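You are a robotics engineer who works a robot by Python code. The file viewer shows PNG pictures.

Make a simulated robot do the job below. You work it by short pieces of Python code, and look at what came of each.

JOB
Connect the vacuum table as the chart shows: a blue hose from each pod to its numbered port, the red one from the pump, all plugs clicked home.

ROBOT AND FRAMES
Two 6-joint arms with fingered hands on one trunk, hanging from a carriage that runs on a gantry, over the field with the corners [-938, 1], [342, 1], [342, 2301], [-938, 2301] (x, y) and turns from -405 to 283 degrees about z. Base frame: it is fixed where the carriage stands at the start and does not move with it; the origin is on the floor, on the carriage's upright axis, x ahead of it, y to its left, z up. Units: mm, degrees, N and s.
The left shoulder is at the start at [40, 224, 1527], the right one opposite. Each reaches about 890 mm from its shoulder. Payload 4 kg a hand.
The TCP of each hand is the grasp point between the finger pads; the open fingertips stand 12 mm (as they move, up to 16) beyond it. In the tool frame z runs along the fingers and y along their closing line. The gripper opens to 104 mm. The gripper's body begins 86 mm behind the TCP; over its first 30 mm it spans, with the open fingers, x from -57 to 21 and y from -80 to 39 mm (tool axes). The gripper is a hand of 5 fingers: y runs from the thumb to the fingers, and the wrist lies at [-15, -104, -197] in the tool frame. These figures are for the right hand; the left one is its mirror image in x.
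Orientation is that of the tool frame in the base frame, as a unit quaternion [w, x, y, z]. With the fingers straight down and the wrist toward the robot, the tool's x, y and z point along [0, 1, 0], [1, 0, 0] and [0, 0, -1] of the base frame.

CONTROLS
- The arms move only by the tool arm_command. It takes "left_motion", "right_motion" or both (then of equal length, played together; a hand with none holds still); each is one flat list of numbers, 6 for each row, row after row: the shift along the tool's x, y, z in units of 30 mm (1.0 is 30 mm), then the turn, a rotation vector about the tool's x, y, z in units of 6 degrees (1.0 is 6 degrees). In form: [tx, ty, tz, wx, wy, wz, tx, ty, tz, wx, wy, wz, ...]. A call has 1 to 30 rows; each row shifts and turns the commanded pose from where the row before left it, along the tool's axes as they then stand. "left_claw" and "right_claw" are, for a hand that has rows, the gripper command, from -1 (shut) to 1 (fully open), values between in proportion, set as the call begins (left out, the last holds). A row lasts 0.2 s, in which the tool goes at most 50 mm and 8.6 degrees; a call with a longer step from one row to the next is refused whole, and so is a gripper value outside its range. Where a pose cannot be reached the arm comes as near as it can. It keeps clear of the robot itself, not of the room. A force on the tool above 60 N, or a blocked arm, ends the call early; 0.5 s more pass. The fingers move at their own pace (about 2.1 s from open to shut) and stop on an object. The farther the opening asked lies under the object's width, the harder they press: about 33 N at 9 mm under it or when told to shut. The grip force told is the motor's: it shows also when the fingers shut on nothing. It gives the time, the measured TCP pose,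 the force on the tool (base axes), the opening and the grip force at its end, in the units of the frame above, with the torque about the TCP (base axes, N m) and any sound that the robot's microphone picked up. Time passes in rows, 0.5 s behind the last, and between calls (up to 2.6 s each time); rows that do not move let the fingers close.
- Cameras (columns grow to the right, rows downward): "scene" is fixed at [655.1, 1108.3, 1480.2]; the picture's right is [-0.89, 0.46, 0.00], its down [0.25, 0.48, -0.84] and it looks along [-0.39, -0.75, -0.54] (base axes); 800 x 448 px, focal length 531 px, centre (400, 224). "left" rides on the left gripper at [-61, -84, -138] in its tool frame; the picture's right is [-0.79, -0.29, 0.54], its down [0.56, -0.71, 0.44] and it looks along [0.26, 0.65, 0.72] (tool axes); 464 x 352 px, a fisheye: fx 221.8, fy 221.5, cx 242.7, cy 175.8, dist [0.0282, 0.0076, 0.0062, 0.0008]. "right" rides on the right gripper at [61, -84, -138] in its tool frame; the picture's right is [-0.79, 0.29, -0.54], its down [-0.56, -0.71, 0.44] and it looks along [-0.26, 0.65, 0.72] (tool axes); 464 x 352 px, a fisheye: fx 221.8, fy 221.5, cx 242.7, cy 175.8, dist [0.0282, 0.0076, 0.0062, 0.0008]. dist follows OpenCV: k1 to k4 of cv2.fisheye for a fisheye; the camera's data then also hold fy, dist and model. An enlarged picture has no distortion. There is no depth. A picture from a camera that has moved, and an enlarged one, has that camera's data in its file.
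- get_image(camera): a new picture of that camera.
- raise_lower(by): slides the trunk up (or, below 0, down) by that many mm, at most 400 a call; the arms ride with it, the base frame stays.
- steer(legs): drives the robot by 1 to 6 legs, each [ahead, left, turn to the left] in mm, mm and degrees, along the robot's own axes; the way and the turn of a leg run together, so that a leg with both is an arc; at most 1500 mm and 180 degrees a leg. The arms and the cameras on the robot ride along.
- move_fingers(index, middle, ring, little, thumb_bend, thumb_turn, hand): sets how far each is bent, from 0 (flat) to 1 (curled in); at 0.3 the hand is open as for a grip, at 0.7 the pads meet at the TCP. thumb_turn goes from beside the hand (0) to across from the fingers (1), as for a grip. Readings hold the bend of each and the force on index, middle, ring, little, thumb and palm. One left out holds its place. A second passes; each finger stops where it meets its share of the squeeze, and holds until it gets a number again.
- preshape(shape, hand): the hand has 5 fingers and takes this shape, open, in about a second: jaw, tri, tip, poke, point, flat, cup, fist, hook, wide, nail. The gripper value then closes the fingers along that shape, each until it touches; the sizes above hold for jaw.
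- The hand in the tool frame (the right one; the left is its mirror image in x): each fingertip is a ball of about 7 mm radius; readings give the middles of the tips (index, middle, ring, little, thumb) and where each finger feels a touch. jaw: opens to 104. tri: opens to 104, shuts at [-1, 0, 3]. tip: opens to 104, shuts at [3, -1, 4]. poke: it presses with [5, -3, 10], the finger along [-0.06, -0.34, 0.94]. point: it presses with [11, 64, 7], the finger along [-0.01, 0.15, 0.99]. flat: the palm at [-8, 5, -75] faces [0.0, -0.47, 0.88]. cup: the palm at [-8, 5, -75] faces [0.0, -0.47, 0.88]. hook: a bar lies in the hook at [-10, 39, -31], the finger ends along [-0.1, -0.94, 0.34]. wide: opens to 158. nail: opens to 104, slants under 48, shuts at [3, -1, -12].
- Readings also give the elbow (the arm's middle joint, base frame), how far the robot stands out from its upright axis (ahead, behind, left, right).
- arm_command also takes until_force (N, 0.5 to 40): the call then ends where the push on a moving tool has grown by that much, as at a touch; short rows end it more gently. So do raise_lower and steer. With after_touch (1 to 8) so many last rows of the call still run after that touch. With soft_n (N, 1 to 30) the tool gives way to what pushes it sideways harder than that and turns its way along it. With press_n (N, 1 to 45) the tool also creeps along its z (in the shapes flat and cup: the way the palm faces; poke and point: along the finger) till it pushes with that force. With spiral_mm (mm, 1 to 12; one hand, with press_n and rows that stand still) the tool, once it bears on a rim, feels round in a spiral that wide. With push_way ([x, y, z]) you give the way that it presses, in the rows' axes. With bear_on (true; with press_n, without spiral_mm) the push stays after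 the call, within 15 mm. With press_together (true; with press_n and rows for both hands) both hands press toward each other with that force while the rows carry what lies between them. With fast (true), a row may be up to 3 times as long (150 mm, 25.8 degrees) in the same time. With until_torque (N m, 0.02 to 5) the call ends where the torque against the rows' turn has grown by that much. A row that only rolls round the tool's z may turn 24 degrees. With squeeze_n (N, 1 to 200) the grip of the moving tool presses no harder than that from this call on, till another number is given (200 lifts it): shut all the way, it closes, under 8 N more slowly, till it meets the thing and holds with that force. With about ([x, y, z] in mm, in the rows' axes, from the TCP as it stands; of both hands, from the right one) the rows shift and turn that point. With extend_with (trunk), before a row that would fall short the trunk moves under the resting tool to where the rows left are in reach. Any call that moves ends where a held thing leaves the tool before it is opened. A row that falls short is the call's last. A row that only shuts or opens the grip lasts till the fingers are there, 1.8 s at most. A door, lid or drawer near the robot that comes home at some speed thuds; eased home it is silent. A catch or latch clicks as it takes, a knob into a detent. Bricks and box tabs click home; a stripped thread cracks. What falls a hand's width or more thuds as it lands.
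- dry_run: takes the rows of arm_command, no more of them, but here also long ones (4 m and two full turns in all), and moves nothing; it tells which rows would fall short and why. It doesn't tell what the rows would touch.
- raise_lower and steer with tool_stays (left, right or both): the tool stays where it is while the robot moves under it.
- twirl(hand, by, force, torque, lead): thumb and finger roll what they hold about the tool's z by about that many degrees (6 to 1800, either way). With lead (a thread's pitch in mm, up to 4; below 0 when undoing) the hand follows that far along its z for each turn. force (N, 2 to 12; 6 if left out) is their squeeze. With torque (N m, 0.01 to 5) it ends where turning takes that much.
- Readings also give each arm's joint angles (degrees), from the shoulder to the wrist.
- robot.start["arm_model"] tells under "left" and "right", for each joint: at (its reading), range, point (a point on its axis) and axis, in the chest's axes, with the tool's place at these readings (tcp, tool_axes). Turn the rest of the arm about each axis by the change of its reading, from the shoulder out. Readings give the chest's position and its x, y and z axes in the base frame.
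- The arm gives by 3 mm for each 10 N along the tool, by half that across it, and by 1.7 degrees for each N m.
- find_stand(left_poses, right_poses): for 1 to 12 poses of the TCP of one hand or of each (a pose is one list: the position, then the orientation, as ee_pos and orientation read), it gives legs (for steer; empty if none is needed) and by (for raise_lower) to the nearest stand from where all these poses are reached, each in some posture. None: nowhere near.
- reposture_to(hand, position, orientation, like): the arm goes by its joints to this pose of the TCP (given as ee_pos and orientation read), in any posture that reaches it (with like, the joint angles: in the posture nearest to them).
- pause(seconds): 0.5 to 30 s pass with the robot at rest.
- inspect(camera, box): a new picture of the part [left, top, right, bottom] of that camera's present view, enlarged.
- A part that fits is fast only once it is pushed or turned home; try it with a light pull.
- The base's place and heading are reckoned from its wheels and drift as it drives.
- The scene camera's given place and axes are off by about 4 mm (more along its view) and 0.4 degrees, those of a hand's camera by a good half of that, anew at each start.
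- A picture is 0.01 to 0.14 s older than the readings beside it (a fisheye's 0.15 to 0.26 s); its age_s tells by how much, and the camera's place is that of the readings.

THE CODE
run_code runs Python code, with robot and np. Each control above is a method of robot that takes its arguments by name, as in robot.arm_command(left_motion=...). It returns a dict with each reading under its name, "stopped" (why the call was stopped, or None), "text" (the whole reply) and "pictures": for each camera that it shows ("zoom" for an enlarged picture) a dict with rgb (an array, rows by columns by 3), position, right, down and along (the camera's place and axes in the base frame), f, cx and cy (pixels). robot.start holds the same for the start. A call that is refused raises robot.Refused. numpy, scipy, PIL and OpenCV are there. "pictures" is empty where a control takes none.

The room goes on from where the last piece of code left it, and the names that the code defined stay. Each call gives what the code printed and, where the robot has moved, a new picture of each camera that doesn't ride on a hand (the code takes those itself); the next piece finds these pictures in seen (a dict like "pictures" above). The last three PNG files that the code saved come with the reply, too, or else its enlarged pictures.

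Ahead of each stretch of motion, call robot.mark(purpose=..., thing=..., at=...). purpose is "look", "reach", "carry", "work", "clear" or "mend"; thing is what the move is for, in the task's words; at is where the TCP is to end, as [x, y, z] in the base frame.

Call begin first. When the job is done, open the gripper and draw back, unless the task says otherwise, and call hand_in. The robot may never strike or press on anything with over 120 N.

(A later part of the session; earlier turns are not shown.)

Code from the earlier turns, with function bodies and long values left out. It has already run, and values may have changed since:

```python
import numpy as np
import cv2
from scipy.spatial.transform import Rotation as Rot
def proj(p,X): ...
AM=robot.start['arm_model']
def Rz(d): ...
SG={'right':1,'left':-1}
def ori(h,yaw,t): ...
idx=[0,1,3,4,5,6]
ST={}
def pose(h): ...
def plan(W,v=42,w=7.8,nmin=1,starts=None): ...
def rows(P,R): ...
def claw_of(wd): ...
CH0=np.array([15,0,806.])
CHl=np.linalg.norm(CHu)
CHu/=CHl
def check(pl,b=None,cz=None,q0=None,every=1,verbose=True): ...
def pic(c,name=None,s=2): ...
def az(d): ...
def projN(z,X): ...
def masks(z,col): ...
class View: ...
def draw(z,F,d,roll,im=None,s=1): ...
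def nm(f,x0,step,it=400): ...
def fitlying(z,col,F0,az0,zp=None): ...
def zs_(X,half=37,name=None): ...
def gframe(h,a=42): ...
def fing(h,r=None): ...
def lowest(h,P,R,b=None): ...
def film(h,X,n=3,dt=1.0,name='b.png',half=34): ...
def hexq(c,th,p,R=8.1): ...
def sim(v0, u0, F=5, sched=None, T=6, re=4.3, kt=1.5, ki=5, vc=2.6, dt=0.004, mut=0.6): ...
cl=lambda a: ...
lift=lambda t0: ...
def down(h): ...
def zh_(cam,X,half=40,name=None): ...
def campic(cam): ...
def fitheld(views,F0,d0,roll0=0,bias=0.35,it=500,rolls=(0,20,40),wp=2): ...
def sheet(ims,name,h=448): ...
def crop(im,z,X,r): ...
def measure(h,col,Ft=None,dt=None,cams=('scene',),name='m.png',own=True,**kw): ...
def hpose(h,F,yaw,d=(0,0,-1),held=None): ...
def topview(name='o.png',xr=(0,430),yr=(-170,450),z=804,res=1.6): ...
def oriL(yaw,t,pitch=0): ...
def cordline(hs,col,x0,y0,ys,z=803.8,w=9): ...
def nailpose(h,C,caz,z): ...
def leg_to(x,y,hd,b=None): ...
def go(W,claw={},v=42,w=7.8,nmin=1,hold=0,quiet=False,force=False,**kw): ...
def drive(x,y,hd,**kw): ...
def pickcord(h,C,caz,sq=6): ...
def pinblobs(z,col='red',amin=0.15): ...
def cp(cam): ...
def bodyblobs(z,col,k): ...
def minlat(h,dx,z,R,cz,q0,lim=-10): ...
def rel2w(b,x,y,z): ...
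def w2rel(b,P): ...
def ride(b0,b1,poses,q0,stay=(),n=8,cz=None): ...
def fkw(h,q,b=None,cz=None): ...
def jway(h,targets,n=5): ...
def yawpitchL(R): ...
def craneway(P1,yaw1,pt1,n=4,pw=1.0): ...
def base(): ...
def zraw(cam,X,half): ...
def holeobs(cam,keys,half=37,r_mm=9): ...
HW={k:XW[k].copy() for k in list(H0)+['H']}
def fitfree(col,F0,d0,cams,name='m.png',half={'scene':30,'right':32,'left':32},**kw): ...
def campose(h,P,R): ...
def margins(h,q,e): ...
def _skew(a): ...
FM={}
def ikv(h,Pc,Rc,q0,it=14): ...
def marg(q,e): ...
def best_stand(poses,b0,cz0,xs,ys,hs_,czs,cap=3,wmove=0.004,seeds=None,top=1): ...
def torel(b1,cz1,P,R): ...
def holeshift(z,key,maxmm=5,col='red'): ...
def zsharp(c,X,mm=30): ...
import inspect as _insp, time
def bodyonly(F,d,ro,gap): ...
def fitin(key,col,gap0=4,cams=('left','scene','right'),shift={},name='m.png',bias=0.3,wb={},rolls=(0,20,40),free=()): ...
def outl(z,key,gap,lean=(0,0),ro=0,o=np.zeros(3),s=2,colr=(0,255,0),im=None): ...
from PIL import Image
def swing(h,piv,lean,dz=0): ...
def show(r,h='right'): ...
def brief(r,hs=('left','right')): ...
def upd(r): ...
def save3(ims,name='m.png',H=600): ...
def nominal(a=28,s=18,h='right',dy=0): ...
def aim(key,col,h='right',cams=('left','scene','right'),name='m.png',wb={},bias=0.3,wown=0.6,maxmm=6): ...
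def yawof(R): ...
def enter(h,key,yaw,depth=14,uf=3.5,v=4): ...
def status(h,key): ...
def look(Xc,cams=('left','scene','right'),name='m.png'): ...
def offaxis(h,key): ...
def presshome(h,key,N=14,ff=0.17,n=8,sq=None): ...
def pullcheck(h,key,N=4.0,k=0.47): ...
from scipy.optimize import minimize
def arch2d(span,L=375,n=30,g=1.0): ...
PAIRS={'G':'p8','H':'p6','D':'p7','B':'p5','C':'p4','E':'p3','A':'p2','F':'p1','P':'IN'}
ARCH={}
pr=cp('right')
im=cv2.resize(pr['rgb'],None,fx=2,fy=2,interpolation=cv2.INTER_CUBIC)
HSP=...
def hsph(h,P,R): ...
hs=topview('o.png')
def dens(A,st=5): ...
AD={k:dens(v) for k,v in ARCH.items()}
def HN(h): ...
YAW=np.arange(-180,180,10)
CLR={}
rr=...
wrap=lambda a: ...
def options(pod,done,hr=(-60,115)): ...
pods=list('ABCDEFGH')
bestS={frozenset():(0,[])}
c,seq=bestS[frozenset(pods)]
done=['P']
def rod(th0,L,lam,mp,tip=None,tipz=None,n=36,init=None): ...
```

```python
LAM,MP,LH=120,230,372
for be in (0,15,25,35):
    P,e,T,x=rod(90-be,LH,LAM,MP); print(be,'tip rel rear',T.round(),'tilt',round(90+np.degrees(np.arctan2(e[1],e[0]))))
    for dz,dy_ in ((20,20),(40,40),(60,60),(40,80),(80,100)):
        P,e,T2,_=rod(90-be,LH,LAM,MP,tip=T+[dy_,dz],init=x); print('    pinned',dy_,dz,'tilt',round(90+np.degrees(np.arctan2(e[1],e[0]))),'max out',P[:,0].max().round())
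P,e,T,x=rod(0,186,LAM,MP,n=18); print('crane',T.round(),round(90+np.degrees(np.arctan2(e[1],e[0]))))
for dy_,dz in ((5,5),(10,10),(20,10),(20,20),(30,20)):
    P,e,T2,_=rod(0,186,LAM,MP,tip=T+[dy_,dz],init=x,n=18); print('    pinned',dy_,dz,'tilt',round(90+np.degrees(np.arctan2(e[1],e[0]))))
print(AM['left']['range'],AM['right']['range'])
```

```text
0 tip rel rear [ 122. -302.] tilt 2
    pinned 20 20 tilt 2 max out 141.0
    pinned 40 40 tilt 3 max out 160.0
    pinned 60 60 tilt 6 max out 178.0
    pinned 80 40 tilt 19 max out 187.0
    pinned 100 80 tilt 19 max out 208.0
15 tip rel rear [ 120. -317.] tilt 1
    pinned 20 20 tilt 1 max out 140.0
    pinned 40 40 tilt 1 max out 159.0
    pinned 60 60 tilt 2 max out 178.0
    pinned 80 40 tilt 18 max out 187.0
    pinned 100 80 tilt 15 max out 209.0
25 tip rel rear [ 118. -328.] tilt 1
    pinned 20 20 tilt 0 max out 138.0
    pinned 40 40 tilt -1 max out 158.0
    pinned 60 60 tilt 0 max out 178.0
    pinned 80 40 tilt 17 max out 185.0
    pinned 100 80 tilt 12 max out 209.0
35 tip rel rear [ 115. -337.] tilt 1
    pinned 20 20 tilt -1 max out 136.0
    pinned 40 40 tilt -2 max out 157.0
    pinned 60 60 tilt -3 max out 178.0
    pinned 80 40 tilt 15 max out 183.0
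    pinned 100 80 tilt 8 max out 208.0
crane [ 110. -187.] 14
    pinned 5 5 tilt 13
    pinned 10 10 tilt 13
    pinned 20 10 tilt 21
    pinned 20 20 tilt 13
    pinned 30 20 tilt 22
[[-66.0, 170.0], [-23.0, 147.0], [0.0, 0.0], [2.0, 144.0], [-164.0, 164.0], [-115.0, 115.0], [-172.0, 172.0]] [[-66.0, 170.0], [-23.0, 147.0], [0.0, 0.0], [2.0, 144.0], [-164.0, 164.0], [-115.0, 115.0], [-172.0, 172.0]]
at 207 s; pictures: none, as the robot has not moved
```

```python
from scipy.linalg import null_space
def stab(be,tip,L=LH,lam=LAM,mp=MP,n=30):
    P,e,T,x=rod(90-be,L,lam,mp,tip=np.array(tip,float),n=n,init=np.linspace(np.radians(90-be),-1.4,n+1)); ds=L/n
    ln=np.r_[np.full(n,ds),45.]; wz=np.r_[ds*((n-1-np.arange(n))*ds+ds/2+mp),20*mp]/lam**3; w=np.r_[2,np.ones(n-1),2]
    t0=np.array([np.cos(np.radians(90-be)),np.sin(np.radians(90-be)),0])
    def tang(x,ph): return np.c_[np.cos(x)*np.cos(ph),np.sin(x)*np.cos(ph),np.sin(ph)]
    def En(x,ph):
        t=tang(x,ph); tt=np.r_[[t0],t]; an=2*np.arcsin(np.linalg.norm(np.diff(tt,axis=0),axis=1)/2); return (w*an**2).sum()/ds/2+wz@t[:,1]
    z=np.zeros(n+1); I=np.eye(n+1); h=1e-3
    g=np.array([(En(x+h*I[i],z)-En(x-h*I[i],z))/2/h for i in range(n+1)]); J=np.array([-ln*np.sin(x),ln*np.cos(x)]); Fr=np.linalg.lstsq(J.T,g,rcond=None)[0]
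    Lg=lambda ph:En(x,ph)-Fr@(ln@tang(x,ph))[:2]
    Hs=np.array([[(Lg(h*(I[i]+I[j]))-Lg(h*(I[i]-I[j])))/(2*h*h) if j>=i and j<=i+1 else 0 for j in range(n+1)] for i in range(n+1)]); Hs=Hs+np.triu(Hs,1).T
    N=null_space(ln[None]); ev=np.linalg.eigvalsh(N.T@Hs@N)
    return 'tilt %d  min eig %.1e  thrust/normal %.2f  normal %.0f mm of hose'%(90+np.degrees(np.arctan2(e[1],e[0])),ev[0],-Fr[0]/Fr[1],Fr[1]*lam**3)
for be in (25,10):
  for tip in ((230,-43),(180,-43),(230,-120),(200,-120),(220,-180),(200,-180),(200,-230),(215,-230),(180,-270)): print(be,tip,stab(be,tip))
```

```text
25 (230, -43) tilt -5  min eig -8.3e-04  thrust/normal 0.34  normal 460 mm of hose
25 (180, -43) tilt -33  min eig -7.3e-04  thrust/normal 0.18  normal 508 mm of hose
25 (230, -120) tilt -8  min eig -6.4e-04  thrust/normal 0.22  normal 465 mm of hose
25 (200, -120) tilt -23  min eig -5.4e-04  thrust/normal 0.15  normal 478 mm of hose
25 (220, -180) tilt -5  min eig -4.1e-04  thrust/normal 0.17  normal 442 mm of hose
25 (200, -180) tilt -15  min eig -3.4e-04  thrust/normal 0.13  normal 445 mm of hose
25 (200, -230) tilt -3  min eig -5.7e-05  thrust/normal 0.13  normal 398 mm of hose
25 (215, -230) tilt 4  min eig -8.6e-05  thrust/normal 0.15  normal 395 mm of hose
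25 (180, -270) tilt 1  min eig 4.9e-04  thrust/normal 0.10  normal 323 mm of hose
10 (230, -43) tilt 4  min eig -8.2e-04  thrust/normal 0.37  normal 424 mm of hose
10 (180, -43) tilt -22  min eig -7.3e-04  thrust/normal 0.24  normal 467 mm of hose
10 (230, -120) tilt 1  min eig -6.4e-04  thrust/normal 0.25  normal 430 mm of hose
10 (200, -120) tilt -13  min eig -5.6e-04  thrust/normal 0.18  normal 444 mm of hose
10 (220, -180) tilt 3  min eig -3.9e-04  thrust/normal 0.19  normal 402 mm of hose
10 (200, -180) tilt -6  min eig -3.4e-04  thrust/normal 0.15  normal 408 mm of hose
10 (200, -230) tilt 5  min eig 3.0e-05  thrust/normal 0.14  normal 342 mm of hose
10 (215, -230) tilt 12  min eig 6.9e-05  thrust/normal 0.15  normal 332 mm of hose
10 (180, -270) tilt 8  min eig 7.4e-04  thrust/normal 0.06  normal 230 mm of hose
at 207 s; pictures: none, as the robot has not moved
```

```python
cl=cordline(hs,'blue',256,180,np.arange(180,340,20)); cl2=cordline(hs,'blue',256,180,np.arange(180,10,-20)); print(cl2[::-1,:2].T,cl[:,:2].T)
def nrm(v): v=np.array(v,float); return v/np.linalg.norm(v)
def stages(xh,yc,caz=90,yr=20,tl=8,pl=0):
    u=az(caz); C=np.array([xh,yc,0.]); Z=np.array([0,0,1.]); y0=caz-90
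    S={}
    S['pick']=('left',*nailpose('left',C,caz,795))
    S['lift']=('left',C+Z*992,oriL(y0,0,pl))
    S['rg']=('right',*hpose('right',C-u*110+Z*814,y0+yr,-u*0.28-Z*0.96,held=nominal(27,20)))
    S['rh']=('right',*hpose('right',C-u*70+Z*1040,y0+yr,-u*0.2-Z*0.98,held=nominal(20,20)))
    S['lo']=('left',C+u*70+Z*1000,oriL(y0,45,pl))
    S['lg']=('left',*hpose('left',C+u*118+Z*815,y0-15,u*0.1-Z,held=nominal(27,20,'left')))
    return S
SL=[-10,0,0,80,10,-50,-10]; SR=[-10,0,0,80,20,-50,-10]
for yr in (15,25,35):
  for pl in (0,-20):
    S=stages(256,183,86,yr,pl=pl); print('yr',yr,'pitch',pl)
    g=best_stand([(h,P,R,SL if h=='left' else SR) for h,P,R in S.values()],(-100,100,0),1570,np.arange(-200,20,20),np.arange(1,260,15),np.arange(-25,30,5),[1500,1540,1570,1600],cap=4,wmove=0.001,top=1 if yr==25 else 2)
```

```text
[[232.5 236.8 240.2 243.1 245.8 248.6 250.8 253.7 255.9]
 [ 20.   40.   60.   80.  100.  120.  140.  160.  180. ]] [[255.9 257.2 259.4 261.4 263.  265.5 267.6 267.6]
 [180.  200.  220.  240.  260.  280.  300.  320. ]]
yr 15 pitch 0
stand [-200.  256.  -15. 1600.] margins [-96.5 -87.6 -52.8 -72.    7.5   3.7]
stand [-200.  226.  -10. 1600.] margins [-88.7 -97.7 -65.3 -75.4   8.1   2.8]
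yr 15 pitch -20
stand [-160.  256.  -10. 1600.] margins [-59.3 -37.7   2.5 -41.   -0.9   4.3]
stand [-180.  241.  -10. 1600.] margins [-60.1 -18.1  -1.2 -59.2   1.7   4.3]
yr 25 pitch 0
stand [-200.  211.  -10. 1600.] margins [-63.1 -82.7 -50.4 -71.4   9.1   3.1]
    left [  24   -8    2 -158  -16  162]
    left [ -3 -23  73 -46 -37  24]
    right [ 18 -12  35  11 -31 -29]
    right [  5 -23  88  -4 -69 -29]
    left [ -6  -1  87  47 -42  -4]
    left [ 18   1  32  59 -27 -50]
yr 25 pitch -20
stand [-160.  241.  -10. 1600.] margins [-50.5 -24.5   0.7 -38.8   1.2   4.6]
    left [  20  -12    2 -146  -21  148]
    left [ -15  -23   68 -122  -14  102]
    right [ 24  -9  23  33 -27 -50]
    right [ -1 -23  97  -1 -73 -32]
    left [-18 -10  91  59 -19 -25]
    left [  8  -3  46  46 -27 -39]
yr 35 pitch 0
stand [-200.  196.  -10. 1600.] margins [-51.8 -67.1 -57.2 -69.5   9.1   3.2]
stand [-200.   76.   10. 1600.] margins [-56.4 -76.5  -7.6 -62.7  11.8 -51.3]
yr 35 pitch -20
stand [-100.  241.  -10. 1600.] margins [-41.9 -37.2   2.9 -37.6   0.1   4.9]
stand [-160.  181.    0. 1600.] margins [-46.7 -11.1   3.  -24.    4.2   3.2]
at 207 s; pictures: none, as the robot has not moved
```

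```python
import re
def probe(h,j1,j4,j2s=np.arange(-6,-23.5,-1.5)):
    q0=np.array(ST[h+'_joint angles'],float); qs=[]
    q1=np.array([j1,-3,0,j4,40,-60,-45.])
    qs=[q0+(q1-q0)*s for s in np.linspace(0,1,7)[1:]]+[np.r_[j1,j2,q1[2:]] for j2 in j2s]
    PR_=[pose(h)]+[fkw(h,q) for q in qs]
    t=robot.dry_run(**{h+'_motion':rows([p for p,_ in PR_],[r_ for _,r_ in PR_])})['text']
    m=re.search(r'fall short: rows? (\d+)',t); 
    return (j2s[int(m.group(1))-7] if m and int(m.group(1))>=7 else ('early' if m else None)), t[:160]
for j1 in (-30,-10,10,20,30,40,55):
    print(j1,[probe('right',j1,j4)[0] for j4 in (40,90)])
print(probe('right',30,60)[1])
```

```text
-30 [np.float64(-12.0), np.float64(-10.5)]
-10 [np.float64(-12.0), np.float64(-12.0)]
10 [np.float64(-12.0), np.float64(-12.0)]
20 [np.float64(-13.5), np.float64(-13.5)]
30 [np.float64(-16.5), np.float64(-16.5)]
40 [np.float64(-19.5), np.float64(-21.0)]
55 [None, None]
right hand would fall short: row 14, 15, 16, 17, 18 (row 14: the arm would meet the robot's body; short by 10.0 mm and 1.0 degrees; another posture of the arm r
at 207 s; pictures: scene
```

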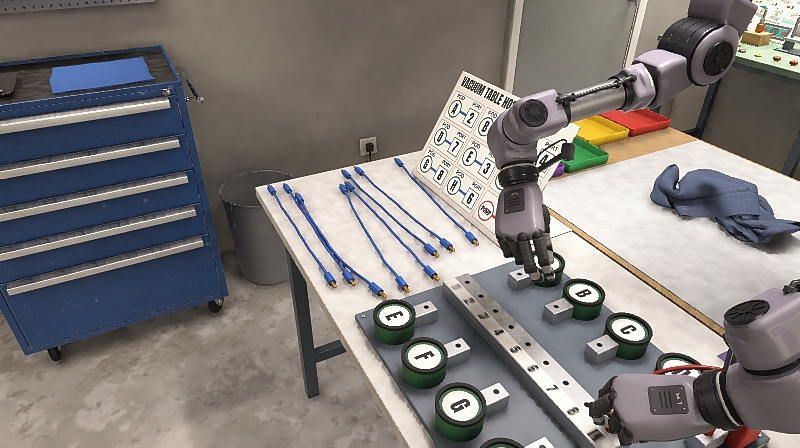

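```python
for t in (30,40,50):
    for e_ in (20,35,50):
        P,e,T,x=rod(t,186+e_,LAM,MP,n=20); P2,e2,T2,x2=rod(-t,186-e_,LAM,MP,n=20)
        print('t',t,'off',e_,'far tip',T.round(),'tilt',round(90+np.degrees(np.arctan2(e[1],e[0]))),'near tip',T2.round(),'tilt',round(90+np.degrees(np.arctan2(e2[1],e2[0]))))
```

```text
t 30 off 20 far tip [ 132. -178.] tilt 14 near tip [  79. -190.] tilt 12
t 30 off 35 far tip [ 129. -196.] tilt 11 near tip [  81. -173.] tilt 14
t 30 off 50 far tip [ 125. -213.] tilt 9 near tip [  83. -157.] tilt 18
t 40 off 20 far tip [ 139. -166.] tilt 16 near tip [  67. -196.] tilt 10
t 40 off 35 far tip [ 135. -184.] tilt 12 near tip [  68. -180.] tilt 12
t 40 off 50 far tip [ 132. -202.] tilt 10 near tip [  70. -164.] tilt 15
t 50 off 20 far tip [ 145. -154.] tilt 17 near tip [  54. -201.] tilt 8
t 50 off 35 far tip [ 141. -173.] tilt 14 near tip [  55. -186.] tilt 9
t 50 off 50 far tip [ 138. -191.] tilt 11 near tip [  56. -170.] tilt 12
at 207 s; pictures: none, as the robot has not moved
```

```python
def jpts(h,q):
    m=FM[h]; n=len(q); R=np.tile(np.eye(3),(n,1,1)); t=np.zeros((n,3)); Ps=[];As=[]
    for i in range(6):
        Ps.append(R@m['P'][i]+t); As.append(R@m['ax'][i]); a=np.radians(q[:,i]-m['at'][i])[:,None,None]
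        Ri=np.eye(3)+np.sin(a)*m['K'][i]+(1-np.cos(a))*(m['K'][i]@m['K'][i])
        t=np.einsum('nij,nj->ni',R,m['P'][i]-Ri@m['P'][i])+t; R=R@Ri
    e5=Ps[3]-As[3]*210; C=[];rr=[]
    for A,B,r_,k in ((Ps[1],Ps[2],52,4),(Ps[2],Ps[3],52,2),(Ps[3],e5,38,5),(e5,Ps[4],52,3)):
        for s in np.linspace(0,1,k): C.append(A+(B-A)*s); rr.append(r_)
    return np.stack(C,1),np.array(rr,float)
def j2lim(j1): return -np.interp(j1,[-40,-25,12,20,30,40,52],[9,10.8,11,12.2,15,18,22.5])
def marg(q,e): return np.min([q[:,1]-j2lim(q[:,0]),(q[:,2]-20)*.25,(135-q[:,2])*.3,(112-abs(q[:,4]))*.3,(-q[:,4]-12)*.3,(158-abs(q[:,3]))*.2,(164-abs(q[:,5]))*.2,(q[:,0]+62)*.2],0)-np.maximum(0,e-.5)
def dchartv(c):
    s=np.clip((c-CH0)@CHu,0,CHl); y=np.clip(c[...,1],20,385); X=CH0+s[...,None]*CHu; X[...,1]+=y; return np.linalg.norm(c-X,axis=-1)
DONE=['P']
def search(poses,b0,cz0,xs,ys,hs_,czs,cap=3,wmove=0.003,top=1,b2=None,verbose=True,chm=25):
    G=np.array(np.meshgrid(xs,ys,hs_,czs,indexing='ij')).reshape(4,-1).T.astype(float); G=G[(G[:,0]<=335)&(G[:,1]>=3)]
    Rb=Rot.from_euler('z',G[:,2:3],degrees=True).as_matrix(); RbT=np.transpose(Rb,(0,2,1)); M=[];Q=[];CHc=[];ARc=[]
    AP=np.concatenate([AD[k][::6] for k in DONE]); AP=AP[AP[:,2]>940]
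    for ps_ in poses:
        h,P,R=ps_[:3]; sd=ps_[3] if len(ps_)>3 else {'left':SL,'right':SR}[h]
        q,e=ikv(h,np.einsum('nij,nj->ni',RbT,np.array(P)-G[:,[0,1,3]]),RbT@R,np.tile(np.array(sd,float)[idx],(len(G),1)))
        m=marg(q,e); ch=np.full(len(G),999.); ar=ch.copy(); ok=m>-6
        if ok.any():
            C,rr=jpts(h,q[ok]); C=np.einsum('nij,nkj->nki',Rb[ok],C)+G[ok][:,None,[0,1,3]]; ch[ok]=(dchartv(C)-rr).min(1)
            ar[ok]=(np.linalg.norm(C[:,4:-1,None]-AP,axis=3).min(2)-rr[4:-1]).min(1)
        M.append(np.minimum(m,np.minimum((ch-chm)*.15,(ar-5)*.15))); Q.append(q); CHc.append(ch); ARc.append(ar)
    M=np.array(M); cost=np.linalg.norm((G-np.r_[b0,cz0])*[1,1,4,1.5],axis=1)
    if b2 is not None: cost=cost+np.linalg.norm((G[:,:3]-b2)*[1,1,4],axis=1)
    sc=np.minimum(M.min(0),cap)-wmove*cost
    for n_,i in enumerate(np.argsort(-sc)[:top]):
        print('stand',G[i],'margins',M[:,i].round(1),'chart',round(min(c[i] for c in CHc)),'arch',round(min(c[i] for c in ARc)))
        if n_==0 and verbose: [print('   ',p[0],q[i].round().astype(int)) for p,q in zip(poses,Q)]
    return G[np.argmax(sc)]
def stages(xh,yp,caz=90,yr=25,t=40,yl=-15):
    u=az(caz); C=np.array([xh,yp,0.]); Z=np.array([0,0,1.]); y0=caz-90; S={}
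    S['pick']=('left',*nailpose('left',C,caz,795))
    S['lift']=('left',C+Z*968,oriL(y0,t))
    S['rg']=('right',*hpose('right',C-u*135+Z*815,y0+yr,-u*0.22-Z*0.97,held=nominal(27,20)))
    S['rh']=('right',*hpose('right',C-u*125+Z*1035,y0+yr,-u*0.15-Z*0.98,held=nominal(20,20)))
    S['lo']=('left',C+u*25+Z*985,oriL(y0,t+10))
    S['lg']=('left',*hpose('left',C+u*70+Z*815,y0+yl,u*0.1-Z,held=nominal(27,20,'left')))
    return S
for yr in (20,30):
    S=stages(260,215,86,yr); print('yr',yr)
    g=search(list(S.values()),(-100,100,0),1570,np.arange(-330,20,20),np.arange(10,260,15),np.arange(-25,30,5),np.arange(1380,1601,30),cap=4,wmove=0.0005,top=3)
    g=search(list(S.values())[1:],(-100,100,0),1570,np.arange(-330,20,20),np.arange(10,260,15),np.arange(-25,30,5),np.arange(1380,1601,30),cap=4,wmove=0.0005,top=2,verbose=False)
```

```text
yr 20
stand [-330.  220.   -5. 1440.] margins [-1.5 -2.   1.9 -3.9 -3.1  2.7] chart 5 arch 421
    left [ 33 -17  15 -61 -21  59]
    left [ 17 -13  82  22 -58   9]
    right [ 31 -10  45  17 -48 -20]
    right [ 28 -18  88   2 -86 -12]
    left [ 16  -5  84  39 -59  10]
    left [ 26  -6  51  27 -48 -18]
stand [-330.  235.   -5. 1440.] margins [-4.  -2.8  1.7 -2.1 -2.7  3.2] chart 7 arch 421
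stand [-330.  250.  -10. 1440.] margins [-1.7 -2.8  3.1 -4.1 -2.6  1.3] chart 6 arch 421
stand [-330.  235.   -5. 1470.] margins [-1.7  2.1 -1.4  1.8  4.1] chart 37 arch 420
stand [-330.  205.    0. 1470.] margins [-2.1  5.4 -1.   2.8 -1.3] chart 31 arch 418
yr 30
stand [-330.  220.   -5. 1440.] margins [-1.5 -2.   3.2 -2.5 -3.1  2.7] chart 5 arch 421
    left [ 33 -17  15 -61 -21  59]
    left [ 17 -13  82  22 -58   9]
    right [ 38  -9  33  24 -50 -32]
    right [ 31 -16  84   9 -90 -19]
    left [ 16  -5  84  39 -59  10]
    left [ 26  -6  51  27 -48 -18]
stand [-330.  175.    0. 1440.] margins [-1.9 -1.4  3.6 -3.1 -2.2  5.4] chart 4 arch 420
stand [-330.  205.   -5. 1440.] margins [-1.9 -2.4  3.1 -2.4 -3.3  2.4] chart 3 arch 421
stand [-330.  190.    0. 1470.] margins [-0.4  1.9  0.4  2.6 -0.8] chart 28 arch 418
stand [-330.  175.    0. 1470.] margins [ 1.4  1.4 -1.6  2.4 -0.1] chart 32 arch 418
at 207 s; pictures: none, as the robot has not moved
```

```python
def stages(xh,yp,caz=90,yr=25,t=40,yl=-15,out=185):
    u=az(caz); C=np.array([xh,yp,0.]); Z=np.array([0,0,1.]); y0=caz-90; S={}
    S['pick']=('left',*nailpose('left',C,caz,795))
    S['lift']=('left',C+Z*968,oriL(y0,t))
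    S['rg']=('right',*hpose('right',C-u*135+Z*815,y0+yr,-u*0.22-Z*0.97,held=nominal(27,20)))
    S['rh']=('right',*hpose('right',C-u*out+Z*1035,y0+yr,-u*0.1-Z*0.99,held=nominal(20,20)))
    S['lo']=('left',C+u*(160-out)+Z*985,oriL(y0,t+12))
    S['lg']=('left',*hpose('left',C+u*(200-out)+Z*815,y0+yl,u*0.1-Z,held=nominal(27,20,'left')))
    return S
for yr,out in ((25,170),(25,200),(35,185)):
    S=stages(260,215,86,yr,out=out); print('yr',yr,out)
    g=search(list(S.values()),(-100,100,0),1570,np.arange(-330,20,20),np.arange(10,260,15),np.arange(-25,30,5),np.arange(1440,1601,20),cap=4,wmove=0.0005,top=3)
```

```text
yr 25 170
stand [-290.  205.   -5. 1480.] margins [-1.2 -0.3  3.8 -0.4  1.2  4.1] chart 22 arch 451
    left [ 27 -15  15 -74 -16  72]
    left [ 10 -11  85  26 -55   5]
    right [ 28 -11  42  20 -46 -27]
    right [ 21 -11  94  14 -87 -16]
    left [  9  -8  85  41 -54   5]
    left [ 21  -8  51  25 -43 -20]
stand [-290.  235.  -10. 1480.] margins [-1.3  0.2  2.4  0.5  0.7  4.2] chart 28 arch 451
stand [-290.  190.   -5. 1480.] margins [-1.3  1.4  2.4 -1.4  0.9  5.5] chart 25 arch 451
yr 25 200
stand [-270.  175.   -5. 1500.] margins [-0.1  3.4  0.5  0.2  3.2  3.5] chart 34 arch 473
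    left [ 22 -13  20 -72 -14  68]
    left [  6  -7  87  31 -54   3]
    right [ 25 -13  40  17 -42 -26]
    right [ 16 -11  97  14 -86 -18]
    left [  6  -8  85  43 -53   3]
    left [ 19  -9  51  27 -40 -22]
stand [-270.  220.  -10. 1500.] margins [-0.5  1.9  2.5  1.7  1.4  2.1] chart 36 arch 474
stand [-250.  205.  -10. 1520.] margins [-0.5  3.6  1.8 -0.6  3.2  3.1] chart 50 arch 473
yr 35 185
stand [-270.  175.   -5. 1500.] margins [-0.1  3.4  1.7  0.3  3.3  5. ] chart 27 arch 465
    left [ 22 -13  20 -72 -14  68]
    left [  6  -7  87  31 -54   3]
    right [ 34 -12  27  25 -44 -39]
    right [ 20 -11  92  18 -90 -25]
    left [  6  -6  86  45 -53   3]
    left [ 18  -7  52  28 -41 -23]
stand [-310.   85.    5. 1460.] margins [-0.4  0.8  2.1 -0.2  0.8  3.9] chart 28 arch 464
stand [-150.  190.   -5. 1560.] margins [-0.1 -0.6  0.5  1.2  1.6  1. ] chart 59 arch 463
at 207 s; pictures: none, as the robot has not moved
```

```python
def withdz(S,dz): 
    L=list(S.values()); h,P,R=L[0]; return [(h,P+[0,0,dz],R)]+L[1:]
def search(poses,b0,cz0,xs,ys,hs_,czs,cap=3,wmove=0.003,top=1,b2=None,verbose=True,chm=25,dzs=None):
    G=np.array(np.meshgrid(xs,ys,hs_,czs,indexing='ij')).reshape(4,-1).T.astype(float); G=G[(G[:,0]<=335)&(G[:,1]>=3)]; G0=G
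    AP=np.concatenate([AD[k][::6] for k in DONE]); AP=AP[AP[:,2]>940]; M=[];Q=[];CHc=[];ARc=[]; live=np.ones(len(G),bool)
    Rb0=Rot.from_euler('z',G[:,2:3],degrees=True).as_matrix()
    for k,ps_ in enumerate(poses):
        h,P,R=ps_[:3]; sd=ps_[3] if len(ps_)>3 else {'left':SL,'right':SR}[h]
        G=G0[live]-[0,0,0,dzs[k] if dzs else 0]; Rb=Rb0[live]; RbT=np.transpose(Rb,(0,2,1))
        q,e=ikv(h,np.einsum('nij,nj->ni',RbT,np.array(P)-G[:,[0,1,3]]),RbT@R,np.tile(np.array(sd,float)[idx],(len(G),1)))
        m=marg(q,e); ch=np.full(len(G),999.); ar=ch.copy(); ok=m>-6
        if ok.any():
            C,rr=jpts(h,q[ok]); C=np.einsum('nij,nkj->nki',Rb[ok],C)+G[ok][:,None,[0,1,3]]; ch[ok]=(dchartv(C)-rr).min(1)
            ar[ok]=(np.linalg.norm(C[:,4:-1,None]-AP,axis=3).min(2)-rr[4:-1]).min(1)
        m=np.minimum(m,np.minimum((ch-chm)*.15,(ar-5)*.15))
        def full(a,v): o=np.full((len(G0),)+a.shape[1:],v,float); o[live]=a; return o
        M.append(full(m,-99)); Q.append(full(q,0)); CHc.append(full(ch,999)); ARc.append(full(ar,999)); live=M[-1]>-6
        if not live.any(): print('none at pose',k); return None
    G=G0; M=np.array(M); cost=np.linalg.norm((G-np.r_[b0,cz0])*[1,1,4,1.5],axis=1)
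    if b2 is not None: cost=cost+np.linalg.norm((G[:,:3]-b2)*[1,1,4],axis=1)
    sc=np.minimum(M.min(0),cap)-wmove*cost
    for n_,i in enumerate(np.argsort(-sc)[:top]):
        print('stand',G[i],'margins',M[:,i].round(1),'chart',round(min(c[i] for c in CHc)),'arch',round(min(c[i] for c in ARc)))
        if n_==0 and verbose: [print('   ',p[0],q[i].round().astype(int)) for p,q in zip(poses,Q)]
    return G[np.argmax(sc)]
t0=time.time()
for dz in (0,60,120):
    S=stages(260,215,86,30,out=200); print('dz',dz)
    g=search(list(S.values()),(-100,100,0),1570,np.arange(-350,40,25),np.arange(10,480,15),np.arange(-40,30,5),np.arange(1460,1621,30),cap=4,wmove=0.0003,top=3,dzs=[dz,0,0,0,0,0])
print(time.time()-t0)
```

```text
dz 0
stand [-175.  190.   -5. 1550.] margins [-0.4 -0.2 -0.1  3.1 -0.3 -0.3] chart 54 arch 472
    left [  11  -11   22 -111  -12  107]
    left [ -8 -11  92  32 -48  -4]
    right [ 12 -11  52  22 -44 -37]
    right [  1  -8 108  21 -85 -24]
    left [ -7 -11  91  45 -48  -6]
    left [  6 -11  57  27 -35 -27]
stand [-175.  235.  -15. 1550.] margins [-0.5  0.2  0.2 -0.1  0.1  0.6] chart 56 arch 473
stand [-125.  190.   -5. 1580.] margins [-0.6 -0.5  0.4  3.5 -0.4 -0.4] chart 88 arch 471
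dz 60
stand [-150.  160.    0. 1610.] margins [-1.1  2.6  2.5  3.9  2.7  0.5] chart 91 arch 470
    left [   6  -12   29 -106   -8   96]
    left [ -5  -8  80  43 -44 -17]
    right [ 16  -9  32  34 -28 -45]
    right [ -7  -7 105  21 -73 -25]
    left [ -4  -8  77  57 -46 -21]
    left [ 21  -8  22  59 -24 -61]
stand [-150.  145.    0. 1610.] margins [-1.4  4.5  1.3  1.   4.6  1.5] chart 87 arch 470
stand [-125.  190.  -10. 1610.] margins [-1.4  3.9  0.5 -0.8  4.3  3.5] chart 88 arch 471
dz 120
none at pose 5
27.090434789657593
at 207 s; pictures: none, as the robot has not moved
```

```python
def stages(xh,yp,caz=90,yr=25,t=40,yl=-15,out=175,sh=95):
    u=az(caz); C=np.array([xh,yp,0.]); Z=np.array([0,0,1.]); y0=caz-90; S={}
    S['pick']=('left',*nailpose('left',C,caz,795)); C=C-u*sh
    S['lift']=('left',C+Z*968,oriL(y0,t))
    S['rg']=('right',*hpose('right',C-u*135+Z*815,y0+yr,-u*0.22-Z*0.97,held=nominal(27,20)))
    S['rh']=('right',*hpose('right',C-u*out+Z*1035,y0+yr,-u*0.1-Z*0.99,held=nominal(20,20)))
    S['lo']=('left',C+u*(160-out)+Z*985,oriL(y0,t+12))
    S['lg']=('left',*hpose('left',C+u*(200-out)+Z*815,y0+yl,u*0.1-Z,held=nominal(27,20,'left')))
    return S
for xh,yp,caz in ((260,215,86),(396,140,90),(137,140,93)):
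  for sh in (70,100):
    S=stages(xh,yp,caz,25,sh=sh); print(xh,yp,'sh',sh)
    g=search(list(S.values()),(-100,100,0),1570,np.arange(xh-560,xh-240,30),np.arange(5,300,15),np.arange(-35,20,5),np.arange(1460,1621,30),cap=4,wmove=0.0003,top=2,verbose=sh==100)
```

```text
260 215 sh 70
stand [-300.  125.   -5. 1490.] margins [0.6 1.6 3.2 0.7 2.8 5.8] chart 44 arch 523
stand [-300.   65.    5. 1460.] margins [0.3 0.  1.5 1.4 0.2 4.9] chart 26 arch 522
260 215 sh 100
stand [-300.   95.   -5. 1490.] margins [1.4 1.5 3.6 0.5 2.8 5.6] chart 44 arch 552
    left [ 23  -8  29 -32 -17  30]
    left [ 10  -9  83  28 -54   4]
    right [ 31 -11  34  21 -41 -28]
    right [ 20 -12  92  14 -85 -17]
    left [ 10  -7  82  43 -53   4]
    left [ 23  -8  46  28 -40 -22]
stand [-300.   35.    5. 1460.] margins [ 2.6 -0.1  1.3  1.3  0.1  4.6] chart 26 arch 552
396 140 sh 70
stand [-164.   35.   -5. 1460.] margins [0.5 1.4 3.3 0.7 4.4 4.6] chart 79 arch 613
stand [-164.    5.    0. 1460.] margins [0.4 0.9 2.6 1.1 3.8 4.7] chart 83 arch 615
396 140 sh 100
stand [-164.    5.   -5. 1460.] margins [2.9 1.4 3.3 0.7 4.4 4.6] chart 79 arch 642
    left [ 17  -9  46 -25 -28  23]
    left [  9 -10  89  24 -56  11]
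    right [ 33 -12  37  19 -47 -29]
    right [ 26 -13  89  14 -89 -18]
    left [  9  -7  89  38 -54  11]
    left [ 19  -7  58  22 -45 -13]
stand [-164.   20.   -5. 1460.] margins [ 1.7 -0.7  4.5  3.   2.2  3. ] chart 80 arch 642
137 140 sh 70
stand [-273.   20.    0. 1580.] margins [-1.1 -1.8  1.7  0.4  1.9  1.5] chart 21 arch 606
stand [-273.   35.   -5. 1580.] margins [-1.9 -0.8  1.1 -2.1  3.   2.5] chart 12 arch 617
137 140 sh 100
stand [-273.    5.   -5. 1580.] margins [-1.8 -0.7  1.2 -2.1  3.   2.5] chart 13 arch 616
    left [   7   -1   26 -127   -7  133]
    left [-12 -12  90  31 -39  -3]
    right [ 18 -11  37  29 -36 -46]
    right [  1 -13 101  17 -80 -30]
    left [-12  -8  90  50 -40  -7]
    left [  3  -8  55  32 -27 -26]
stand [-273.   35.  -10. 1580.] margins [-2.7 -2.   0.9 -2.   1.8  1.9] chart 7 arch 624
at 207 s; pictures: none, as the robot has not moved
```

```python
def latlim(h,dx,z,R,cz,mm=1.5):
    lat=np.arange(-250,400,10.)*(-SG[h]); n=len(lat)
    q,e=ikv(h,np.c_[np.full(n,dx),lat,np.full(n,z-cz)],np.tile(R,(n,1,1)),np.tile(np.array(SL if h=='left' else SR,float)[idx],(n,1)),it=25); m=marg(q,e); ok=m>=mm
    return int(lat[ok][0]) if ok.any() else None
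for cz_,dx in ((1490,520),(1530,450),(1570,400),(1490,420)):
    print('cz',cz_,'dx',dx)
    print('  pick',{y:latlim('left',dx,795,oriL(y,0),cz_) for y in (-30,-15,0,15,30)})
    for t in (40,55): print('  lift t',t,{y:latlim('left',dx,968,oriL(y,t),cz_) for y in (-30,-15,0,15,30)})
    print('  lg',{y:latlim('left',dx,838,oriL(y,22),cz_) for y in (-45,-30,-15,0,15)})
    print('  rg',{y:latlim('right',dx,838,ori('right',y,14),cz_) for y in (10,25,40,55)})
    for t in (14,30): print('  rh t',t,{y:latlim('right',dx,1058,ori('right',y,t),cz_) for y in (10,25,40,55)})
```

```text
cz 1490 dx 520
  pick {-30: 110, -15: 150, 0: 170, 15: 180, 30: 190}
  lift t 40 {-30: 10, -15: 40, 0: 80, 15: 120, 30: 160}
  lift t 55 {-30: -70, -15: -10, 0: 30, 15: 70, 30: 130}
  lg {-45: None, -30: 20, -15: 70, 0: 110, 15: 150}
  rg {10: -120, 25: -80, 40: -40, 55: -80}
  rh t 14 {10: -160, 25: -130, 40: -100, 55: -80}
  rh t 30 {10: -100, 25: -70, 40: -40, 55: -20}
cz 1530 dx 450
  pick {-30: 130, -15: 150, 0: 230, 15: 170, 30: 190}
  lift t 40 {-30: 20, -15: 50, 0: 80, 15: 120, 30: 170}
  lift t 55 {-30: -30, -15: -10, 0: 30, 15: 70, 30: 120}
  lg {-45: 10, -30: 50, -15: 80, 0: 110, 15: 150}
  rg {10: -120, 25: -90, 40: -70, 55: -40}
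  rh t 14 {10: -170, 25: -140, 40: -120, 55: -100}
  rh t 30 {10: -110, 25: -80, 40: -70, 55: -50}
cz 1570 dx 400
  pick {-30: 120, -15: 210, 0: None, 15: None, 30: 200}
  lift t 40 {-30: 20, -15: 40, 0: 70, 15: 110, 30: 160}
  lift t 55 {-30: -30, -15: -10, 0: 20, 15: 60, 30: 110}
  lg {-45: 20, -30: 50, -15: 70, 0: 110, 15: 190}
  rg {10: -120, 25: -90, 40: -70, 55: -50}
  rh t 14 {10: -170, 25: -140, 40: -120, 55: -110}
  rh t 30 {10: -110, 25: -80, 40: -70, 55: -60}
cz 1490 dx 420
  pick {-30: 140, -15: 170, 0: 200, 15: 210, 30: 230}
  lift t 40 {-30: 40, -15: 60, 0: 90, 15: 130, 30: 180}
  lift t 55 {-30: -10, -15: 10, 0: 40, 15: 80, 30: 140}
  lg {-45: 60, -30: 70, -15: 100, 0: 130, 15: 160}
  rg {10: -140, 25: -110, 40: -90, 55: -80}
  rh t 14 {10: -180, 25: -150, 40: -130, 55: -110}
  rh t 30 {10: -120, 25: -90, 40: -80, 55: -90}
at 207 s; pictures: none, as the robot has not moved
```

```python
for cz_,dx in ((1490,520),(1560,400)):
    for t in (20,40,55): print(cz_,'lift t',t,{p_:latlim('left',dx,968,oriL(0,t,p_),cz_) for p_ in (-45,-25,0,25,45)})
def stages(xh,yp,caz=90,yr=38,t=54,yl=-25,out=165,sh=110,pt=0):
    u=az(caz); C=np.array([xh,yp,0.]); Z=np.array([0,0,1.]); y0=caz-90; S={}
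    S['pick']=('left',*nailpose('left',C,caz,795)); C=C-u*sh
    S['lift']=('left',C+Z*966,oriL(y0,t,pt))
    S['rg']=('right',*hpose('right',C-u*138+Z*815,y0+yr,-u*0.22-Z*0.97,held=nominal(27,20)))
    S['rh']=('right',*hpose('right',C-u*out+Z*1035,y0+yr,-Z,held=nominal(22,20)))
    S['lo']=('left',C+u*(160-out)+Z*980,oriL(y0,t+5,pt))
    S['lg']=('left',*hpose('left',C+u*(205-out)+Z*815,y0+yl,u*0.05-Z,held=nominal(27,20,'left')))
    return S
for xh,yp,caz in ((260,225,86),(396,150,90),(137,150,93)):
  for sh in (90,130):
    S=stages(xh,yp,caz,sh=sh); print(xh,yp,'sh',sh)
    g=search(list(S.values()),(-100,100,0),1570,np.arange(xh-560,xh-240,30),np.arange(5,300,15),np.arange(-35,20,5),np.arange(1460,1621,30),cap=4,wmove=0.0003,top=2,verbose=sh==130)
```

```text
1490 lift t 20 {-45: None, -25: 170, 0: 150, 25: 110, 45: 0}
1490 lift t 40 {-45: None, -25: 120, 0: 80, 25: 30, 45: 20}
1490 lift t 55 {-45: None, -25: 70, 0: 30, 25: -40, 45: None}
1560 lift t 20 {-45: None, -25: None, 0: 150, 25: 130, 45: 120}
1560 lift t 40 {-45: None, -25: 90, 0: 80, 25: 50, 45: 30}
1560 lift t 55 {-45: None, -25: 40, 0: 20, 25: -10, 45: -40}
260 225 sh 90
stand [ -30.  185.  -20. 1610.] margins [2.1 3.  2.4 6.  4.6 4. ] chart 108 arch 482
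stand [-270.   65.    0. 1490.] margins [2.6 2.1 2.7 3.5 2.1 5.3] chart 39 arch 502
260 225 sh 130
stand [-270.   65.    0. 1490.] margins [2.6 2.4 6.1 6.4 2.3 5.5] chart 40 arch 541
    left [ 18  -9  39 -18 -21  11]
    left [  9  -7  80  49 -55  -3]
    right [ 24  -7  48  25 -55 -36]
    right [ 16  -1  99  34 -91 -18]
    left [  8  -6  81  54 -55  -2]
    left [ 26  -6  42  39 -50 -40]
stand [-270.   50.    0. 1490.] margins [2.9 2.2 4.7 6.4 2.1 5.6] chart 39 arch 541
396 150 sh 90
stand [-134.    5.   -5. 1460.] margins [ 2.2  7.6  2.7  2.6  7.5 10.7] chart 75 arch 593
stand [ 106.   95.  -15. 1610.] margins [2.1 2.  3.3 6.8 3.6 3.2] chart 167 arch 558
396 150 sh 130
stand [ -74.   50.  -15. 1490.] margins [3.2 4.1 3.2 2.9 5.4 6.8] chart 98 arch 599
    left [ -3  -8  63 -34 -27  38]
    left [-10  -7 100  40 -42  11]
    right [ 32 -12  33  25 -57 -52]
    right [ 23 -10  89  32 -99 -34]
    left [-10  -5 100  46 -41  11]
    left [  2  -4  75  30 -47 -18]
stand [-104.   50.  -15. 1460.] margins [3.4 4.9 2.6 3.6 6.1 7.6] chart 76 arch 595
137 150 sh 90
stand [-183.   65.   -5. 1610.] margins [0.3 1.7 5.5 8.4 3.1 2.9] chart 27 arch 588
stand [-183.   35.  -10. 1610.] margins [0.3 5.5 0.6 1.  6.1 5.7] chart 27 arch 589
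137 150 sh 130
stand [-123.   35.  -15. 1610.] margins [0.4 3.1 1.5 4.5 4.8 4. ] chart 27 arch 591
    left [ -15   -1   38 -136  -17  151]
    left [-31  -7  92  80 -26 -34]
    right [  6  -9  47  30 -51 -67]
    right [-10  -6 107  36 -92 -47]
    left [-32  -5  92  89 -28 -38]
    left [-16  -7  67  51 -25 -44]
stand [-183.   35.  -10. 1610.] margins [0.3 2.7 3.2 7.3 4.2 3.9] chart 27 arch 591
at 207 s; pictures: none, as the robot has not moved
```

```python
def archclear(h,Pp,Rr,keys=None):
    out=(999,None,None)
    for i,(P,R) in enumerate(zip(Pp,Rr)):
        c,rr=hsph(h,P,R)
        for k in (keys or DONE):
            d_=(np.linalg.norm(c[:,None]-AD[k][None],axis=2)-rr[:,None]).min()-3.3
            if d_<out[0]: out=(round(d_),k,i)
    return out
def release(h,key,wd=30):
    r=upd(robot.arm_command(**{h+'_motion':[0.]*6*2,h+'_claw':claw_of(wd)})); brief(r,[h]); return r
def backoff(h):
    p,R=pose(h); o=-SG[h]*R[:,0]; o=nrm([o[0],o[1],0]); return [(p+[0,0,20]+o*9,R),(p+[0,0,62]+o*36,R)]
b=base(); cz=ST['chest position'][2]; b1=(-270,62,0); cz1=1490
S=stages(259.7,226,86,sh=115)
PL,RL=torel(b1,cz1,S['pick'][1]+[0,0,105],S['pick'][2]); PRs,RRs=torel(b1,cz1,np.array([262,-95,900.]),S['rg'][2]); print(PL,PRs)
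W={'left':backoff('left')+[(PL,RL)],'right':[(PRs,RRs)]}; pl=plan(W); q=check(pl); print([archclear('left',pl['left'][0][i:i+1],pl['left'][1][i:i+1])[0] for i in range(len(pl['left'][0]))])
_=ride(b,b1,{'left':(PL,RL),'right':(PRs,RRs)},q,n=16)
for s in np.linspace(0,0.4,6):
    bb=np.array(b)+(np.array(b1)-b)*s; print(archclear('left',[rel2w(bb,*w2rel(b,PL))],[Rz(bb[2]-b[2])@RL]),end=' ')
```

```text
[250.8 872.6 981.3] [199.9 552.2 981.3]
left ikerr 0.0 chart (467, 'index', 0) qend [  9. -12.   0.  74. -11. -47.  -1.] maxdq 13.0 j2min -12.0 j6 -51.0 -40.0
right ikerr 0.0 chart (138, 'wrist', 0) qend [ 23.  -2.   0.  62.  28. -68. -32.] maxdq 3.0 j2min -2.0 j6 -76.0 -68.0
arms (171, 'index', 'index', 0)
[-18, -14, 5, 26, 41, 46, 49, 51, 53]
{'left': {'e': 0, 'ch': 111, 'j2': -12}, 'right': {'e': 0, 'ch': 132, 'j2': -2}, 'arms': 231} {'left': array([  9., -12.,   0.,  74., -11., -47.,  -1.]), 'right': array([ 23.,  -2.,   0.,  62.,  28., -68., -32.])}
(53, 'P', 0) (44, 'P', 0) (71, 'P', 0) (113, 'P', 0) (155, 'P', 0) (197, 'P', 0)
at 207 s; pictures: none, as the robot has not moved
```

```python
PL,RL=torel(b1,cz1,S['pick'][1]+[0,22,100],oriL(-4,12))
robot.mark(purpose='clear',thing='red hose plug in port IN',at=[float(x) for x in PL])
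r=release('left','IN'); assert r['left_gripper_width']>22
W={'left':backoff('left')+[(PL,RL)],'right':[(PRs,RRs)]}; check(plan(W))
r=go(W,claw={'right':claw_of(44)},v=30,w=7)
a=pic('right','r.png')
```

```text
left pos [175.6, 835.1, 867.0] F [0.8, 0.1, 0.4] M [-0.02, 0.04, -0.01] w 28.9 g 0.1
left ikerr 0.0 chart (467, 'index', 0) qend [  9.  -4.   0.  76.  11. -49.  -5.] maxdq 12.0 j2min -4.0 j6 -51.0 -40.0
right ikerr 0.0 chart (138, 'wrist', 0) qend [ 23.  -2.   0.  62.  28. -68. -32.] maxdq 4.0 j2min -2.0 j6 -76.0 -68.0
arms (172, 'index', 'index', 0)
9 rows, t 211.7
left pos [255.7, 893.5, 977.8] F [-0.2, 0.5, 0.3] M [0.02, 0.0, 0.0] w 28.1 g 0.1
right pos [199.4, 552.7, 981.4] F [-0.3, -0.3, 0.0] M [0.0, 0.0, -0.01] w 42.8 g 0.0
at 212 s; pictures: scene, r.png
```

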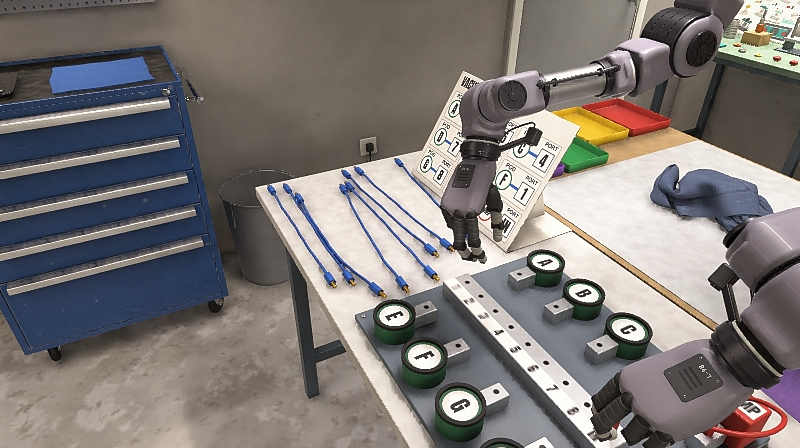

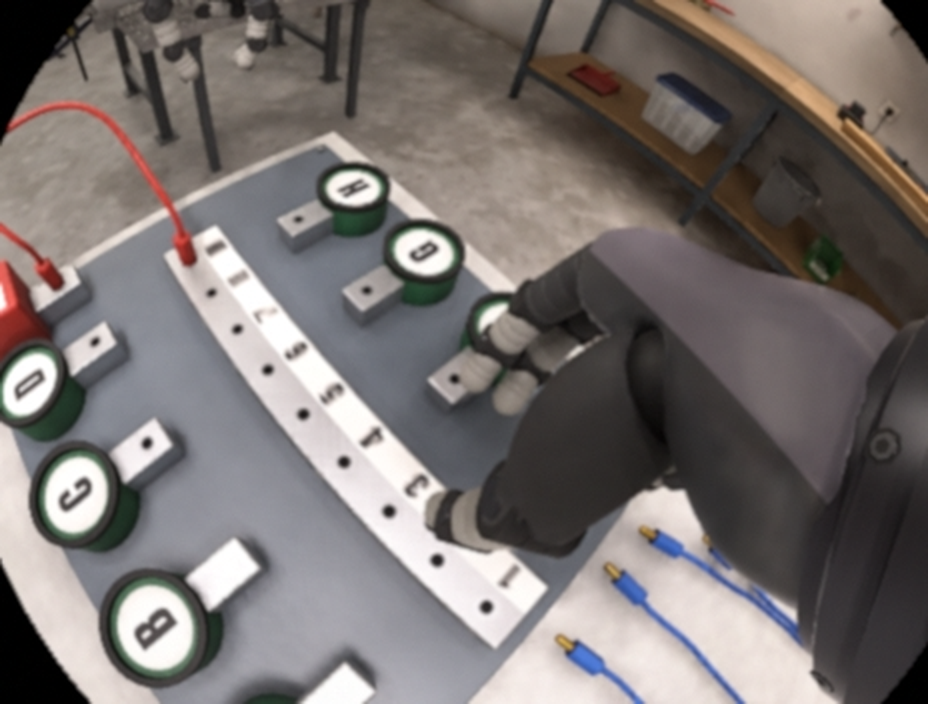

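```python
robot.mark(purpose='reach',thing='blue hose for pod G and port 8',at=[float(x) for x in S['pick'][1]])
r=drive(*b1)
r=upd(robot.preshape(shape='nail',hand='left'))
r=upd(robot.raise_lower(by=float(cz1-ST['chest position'][2]))); brief(r); print(r['chest position'],base())
C=np.array([259.7,226,803.3]); Ph,Rh=nailpose('left',C,85,828)
W={'left':[(Ph+[0,4,25],Rh),(Ph,Rh)]}; check(plan(W))
r=go(W,claw={'left':claw_of(17)},v=22,w=5,hold=3); fing('left',r)
zl=zh_('left',C,40); zs=zs_(C+[0,0,10],25); 
def drawcord(z,C,caz,h=None):
    im=z['rgb'].copy(); q=((projN(z,np.array([C-az(caz)*25,C+az(caz)*25]))-.5)*16).astype(np.int32); cv2.polylines(im,[q],False,(0,255,0),1,cv2.LINE_AA,4)
    if h:
        p,R=pose(h); T=np.array(ST[h+'_fingertips'])[[0,4]]
        for t in T: cv2.circle(im,tuple(int(v) for v in projN(z,p+R@t)),3,(255,255,0),-1)
    return im
save3([drawcord(zl,C,85,'left'),drawcord(zs,C,85,'left')],'m.png',464)
```

```text
left pos [261.0, 249.0, 977.4] F [0.1, 0.3, -0.5] M [0.0, 0.03, -0.03] w 28.1 g 0.1
right pos [260.9, -96.6, 980.9] F [-0.9, -0.1, 0.6] M [-0.02, 0.04, 0.01] w 42.8 g 0.0
t 215.7 base [-268.9, 62.4, 0.2] [-270.1, 60.5, 1572.4]
left pos [260.6, 247.9, 896.3] F [0.3, -0.2, 0.6] M [0.01, -0.03, -0.01] w 98.3 g 0.0
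right pos [261.5, -97.4, 897.9] F [-0.1, 0.2, -0.2] M [-0.01, 0.0, -0.02] w 42.8 g 0.1
[-269.6, 59.3, 1491.9] (-269.6, 59.3, 0.0)
left ikerr 0.0 chart (36, 'elbow', 0) qend [ 13. -10.   0.  54. -11. -31.   2.] maxdq 10.0 j2min -10.0 j6 -49.0 -31.0
9 rows, t 220.4
left pos [260.8, 231.1, 827.3] F [-0.7, 0.5, 0.1] M [-0.02, 0.03, 0.05] w 19.4 g 0.1
left bend [0.73, 0.93, 0.95, 0.97, 0.5, 1.0] ff [0.1, 0.1, 0.0, 0.0, 0.1, 0.0] tips [-6.8, 13.7, -11.9] [-0.6, -18.1, -13.0] touch None
Traceback (most recent call last):
  File "code134", line 9, in <module>
    zl=zh_('left',C,40); zs=zs_(C+[0,0,10],25);
                            ~~~^^^^^^^^^^^^^^^
  File "code20", line 52, in zs_
    z=zat('scene',X,half,name,p=dict(S)); z['cam']='scene'; return corr(z)
  File "code12", line 12, in zat
    p=p or pic(cam); u,v=proj(p,X); H,Wd=p['rgb'].shape[:2]
                         ~~~~^^^^^
  File "code3", line 22, in proj
    X=np.array(X,float)-np.array(p['position'])
                                 ~^^^^^^^^^^^^
KeyError: 'position'
at 220 s; pictures: scene, 748_zoom.png
```

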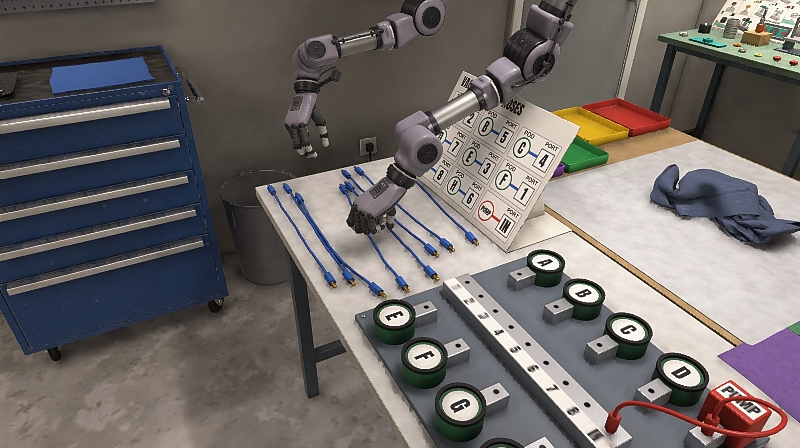

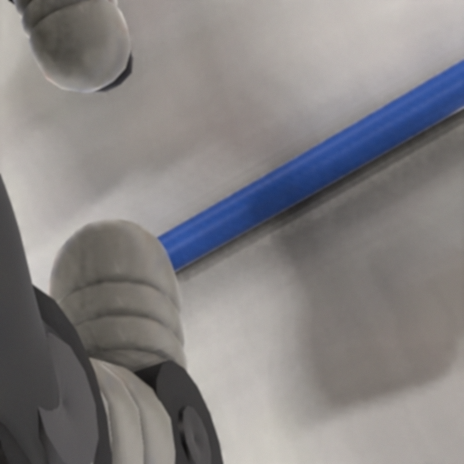

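```python
STG=S
import types,dis
used={}
def names(co):
    o={i.argval for i in dis.get_instructions(co) if i.opname=='LOAD_GLOBAL'}
    for k in co.co_consts:
        if isinstance(k,types.CodeType): o|=names(k)
    return o
for n_,f in list(globals().items()):
    if isinstance(f,types.FunctionType) and f.__code__.co_filename.startswith('code'):
        for g_ in names(f.__code__):
            if g_ in globals() and not isinstance(globals()[g_],(types.FunctionType,types.ModuleType,type)): used.setdefault(g_,[]).append(n_)
print(used)
```

```text
{'robot': ['zoom', 'hires', 'go', 'dr', 'pic', 'zat', 'zbox', 'film', 'campic', '_go', 'drive', 'pickcord', 'cp', 'presshome', 'probe', 'release'], 'AM': ['fk', 'ik'], 'R0': ['ori'], 'SG': ['ori', 'spheres', 'gframe', 'pickpose', 'measure', 'nailpose', 'nominal', 'aim', 'hsph', 'latlim', 'backoff'], 'idx': ['ik', 'best_stand', 'search', 'latlim'], 'S': ['hires', 'zs_', 'zraw'], 'SOUNDS': ['upd'], 'ST': ['upd', 'pose', 'base', 'check', 'tips', 'fing', 'lowest', 'ride', 'fkw', 'jway', 'torel', 'status', 'presshome', 'pullcheck', 'probe'], 'CH0': ['dchart', 'dchartv'], 'CHu': ['dchart', 'dchartv'], 'CHl': ['dchart', 'dchartv'], 'CAL': ['corr'], 'H0': ['BA', 'BA2'], 'GC': ['gframe'], 'GY': ['gframe'], 'DIM': ['plugpts', 'measure', 'fitfree', 'aim', 'bodyonly', 'fitin', 'enter'], 'ZP': ['fitlying'], 'cl': ['lift'], 'HELD': ['measure', 'hpose', 'aim', 'enter', 'status', 'offaxis'], 'HW': ['holeobs', 'holeshift', 'aim', 'fitin', 'outl', 'enter', 'status', 'offaxis', 'options'], 'LP': ['campose'], 'SEEDL': ['best_stand'], 'SEEDR': ['best_stand'], 'FM': ['ikv', 'jpts'], 'HSP': ['hsph'], 'YAW': ['options'], 'PAIRS': ['options'], 'CLR': ['options'], 'DONE': ['search', 'archclear'], 'AD': ['search', 'archclear'], 'SR': ['search', 'latlim'],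 'SL': ['search', 'latlim']}
at 220 s; pictures: none, as the robot has not moved
```

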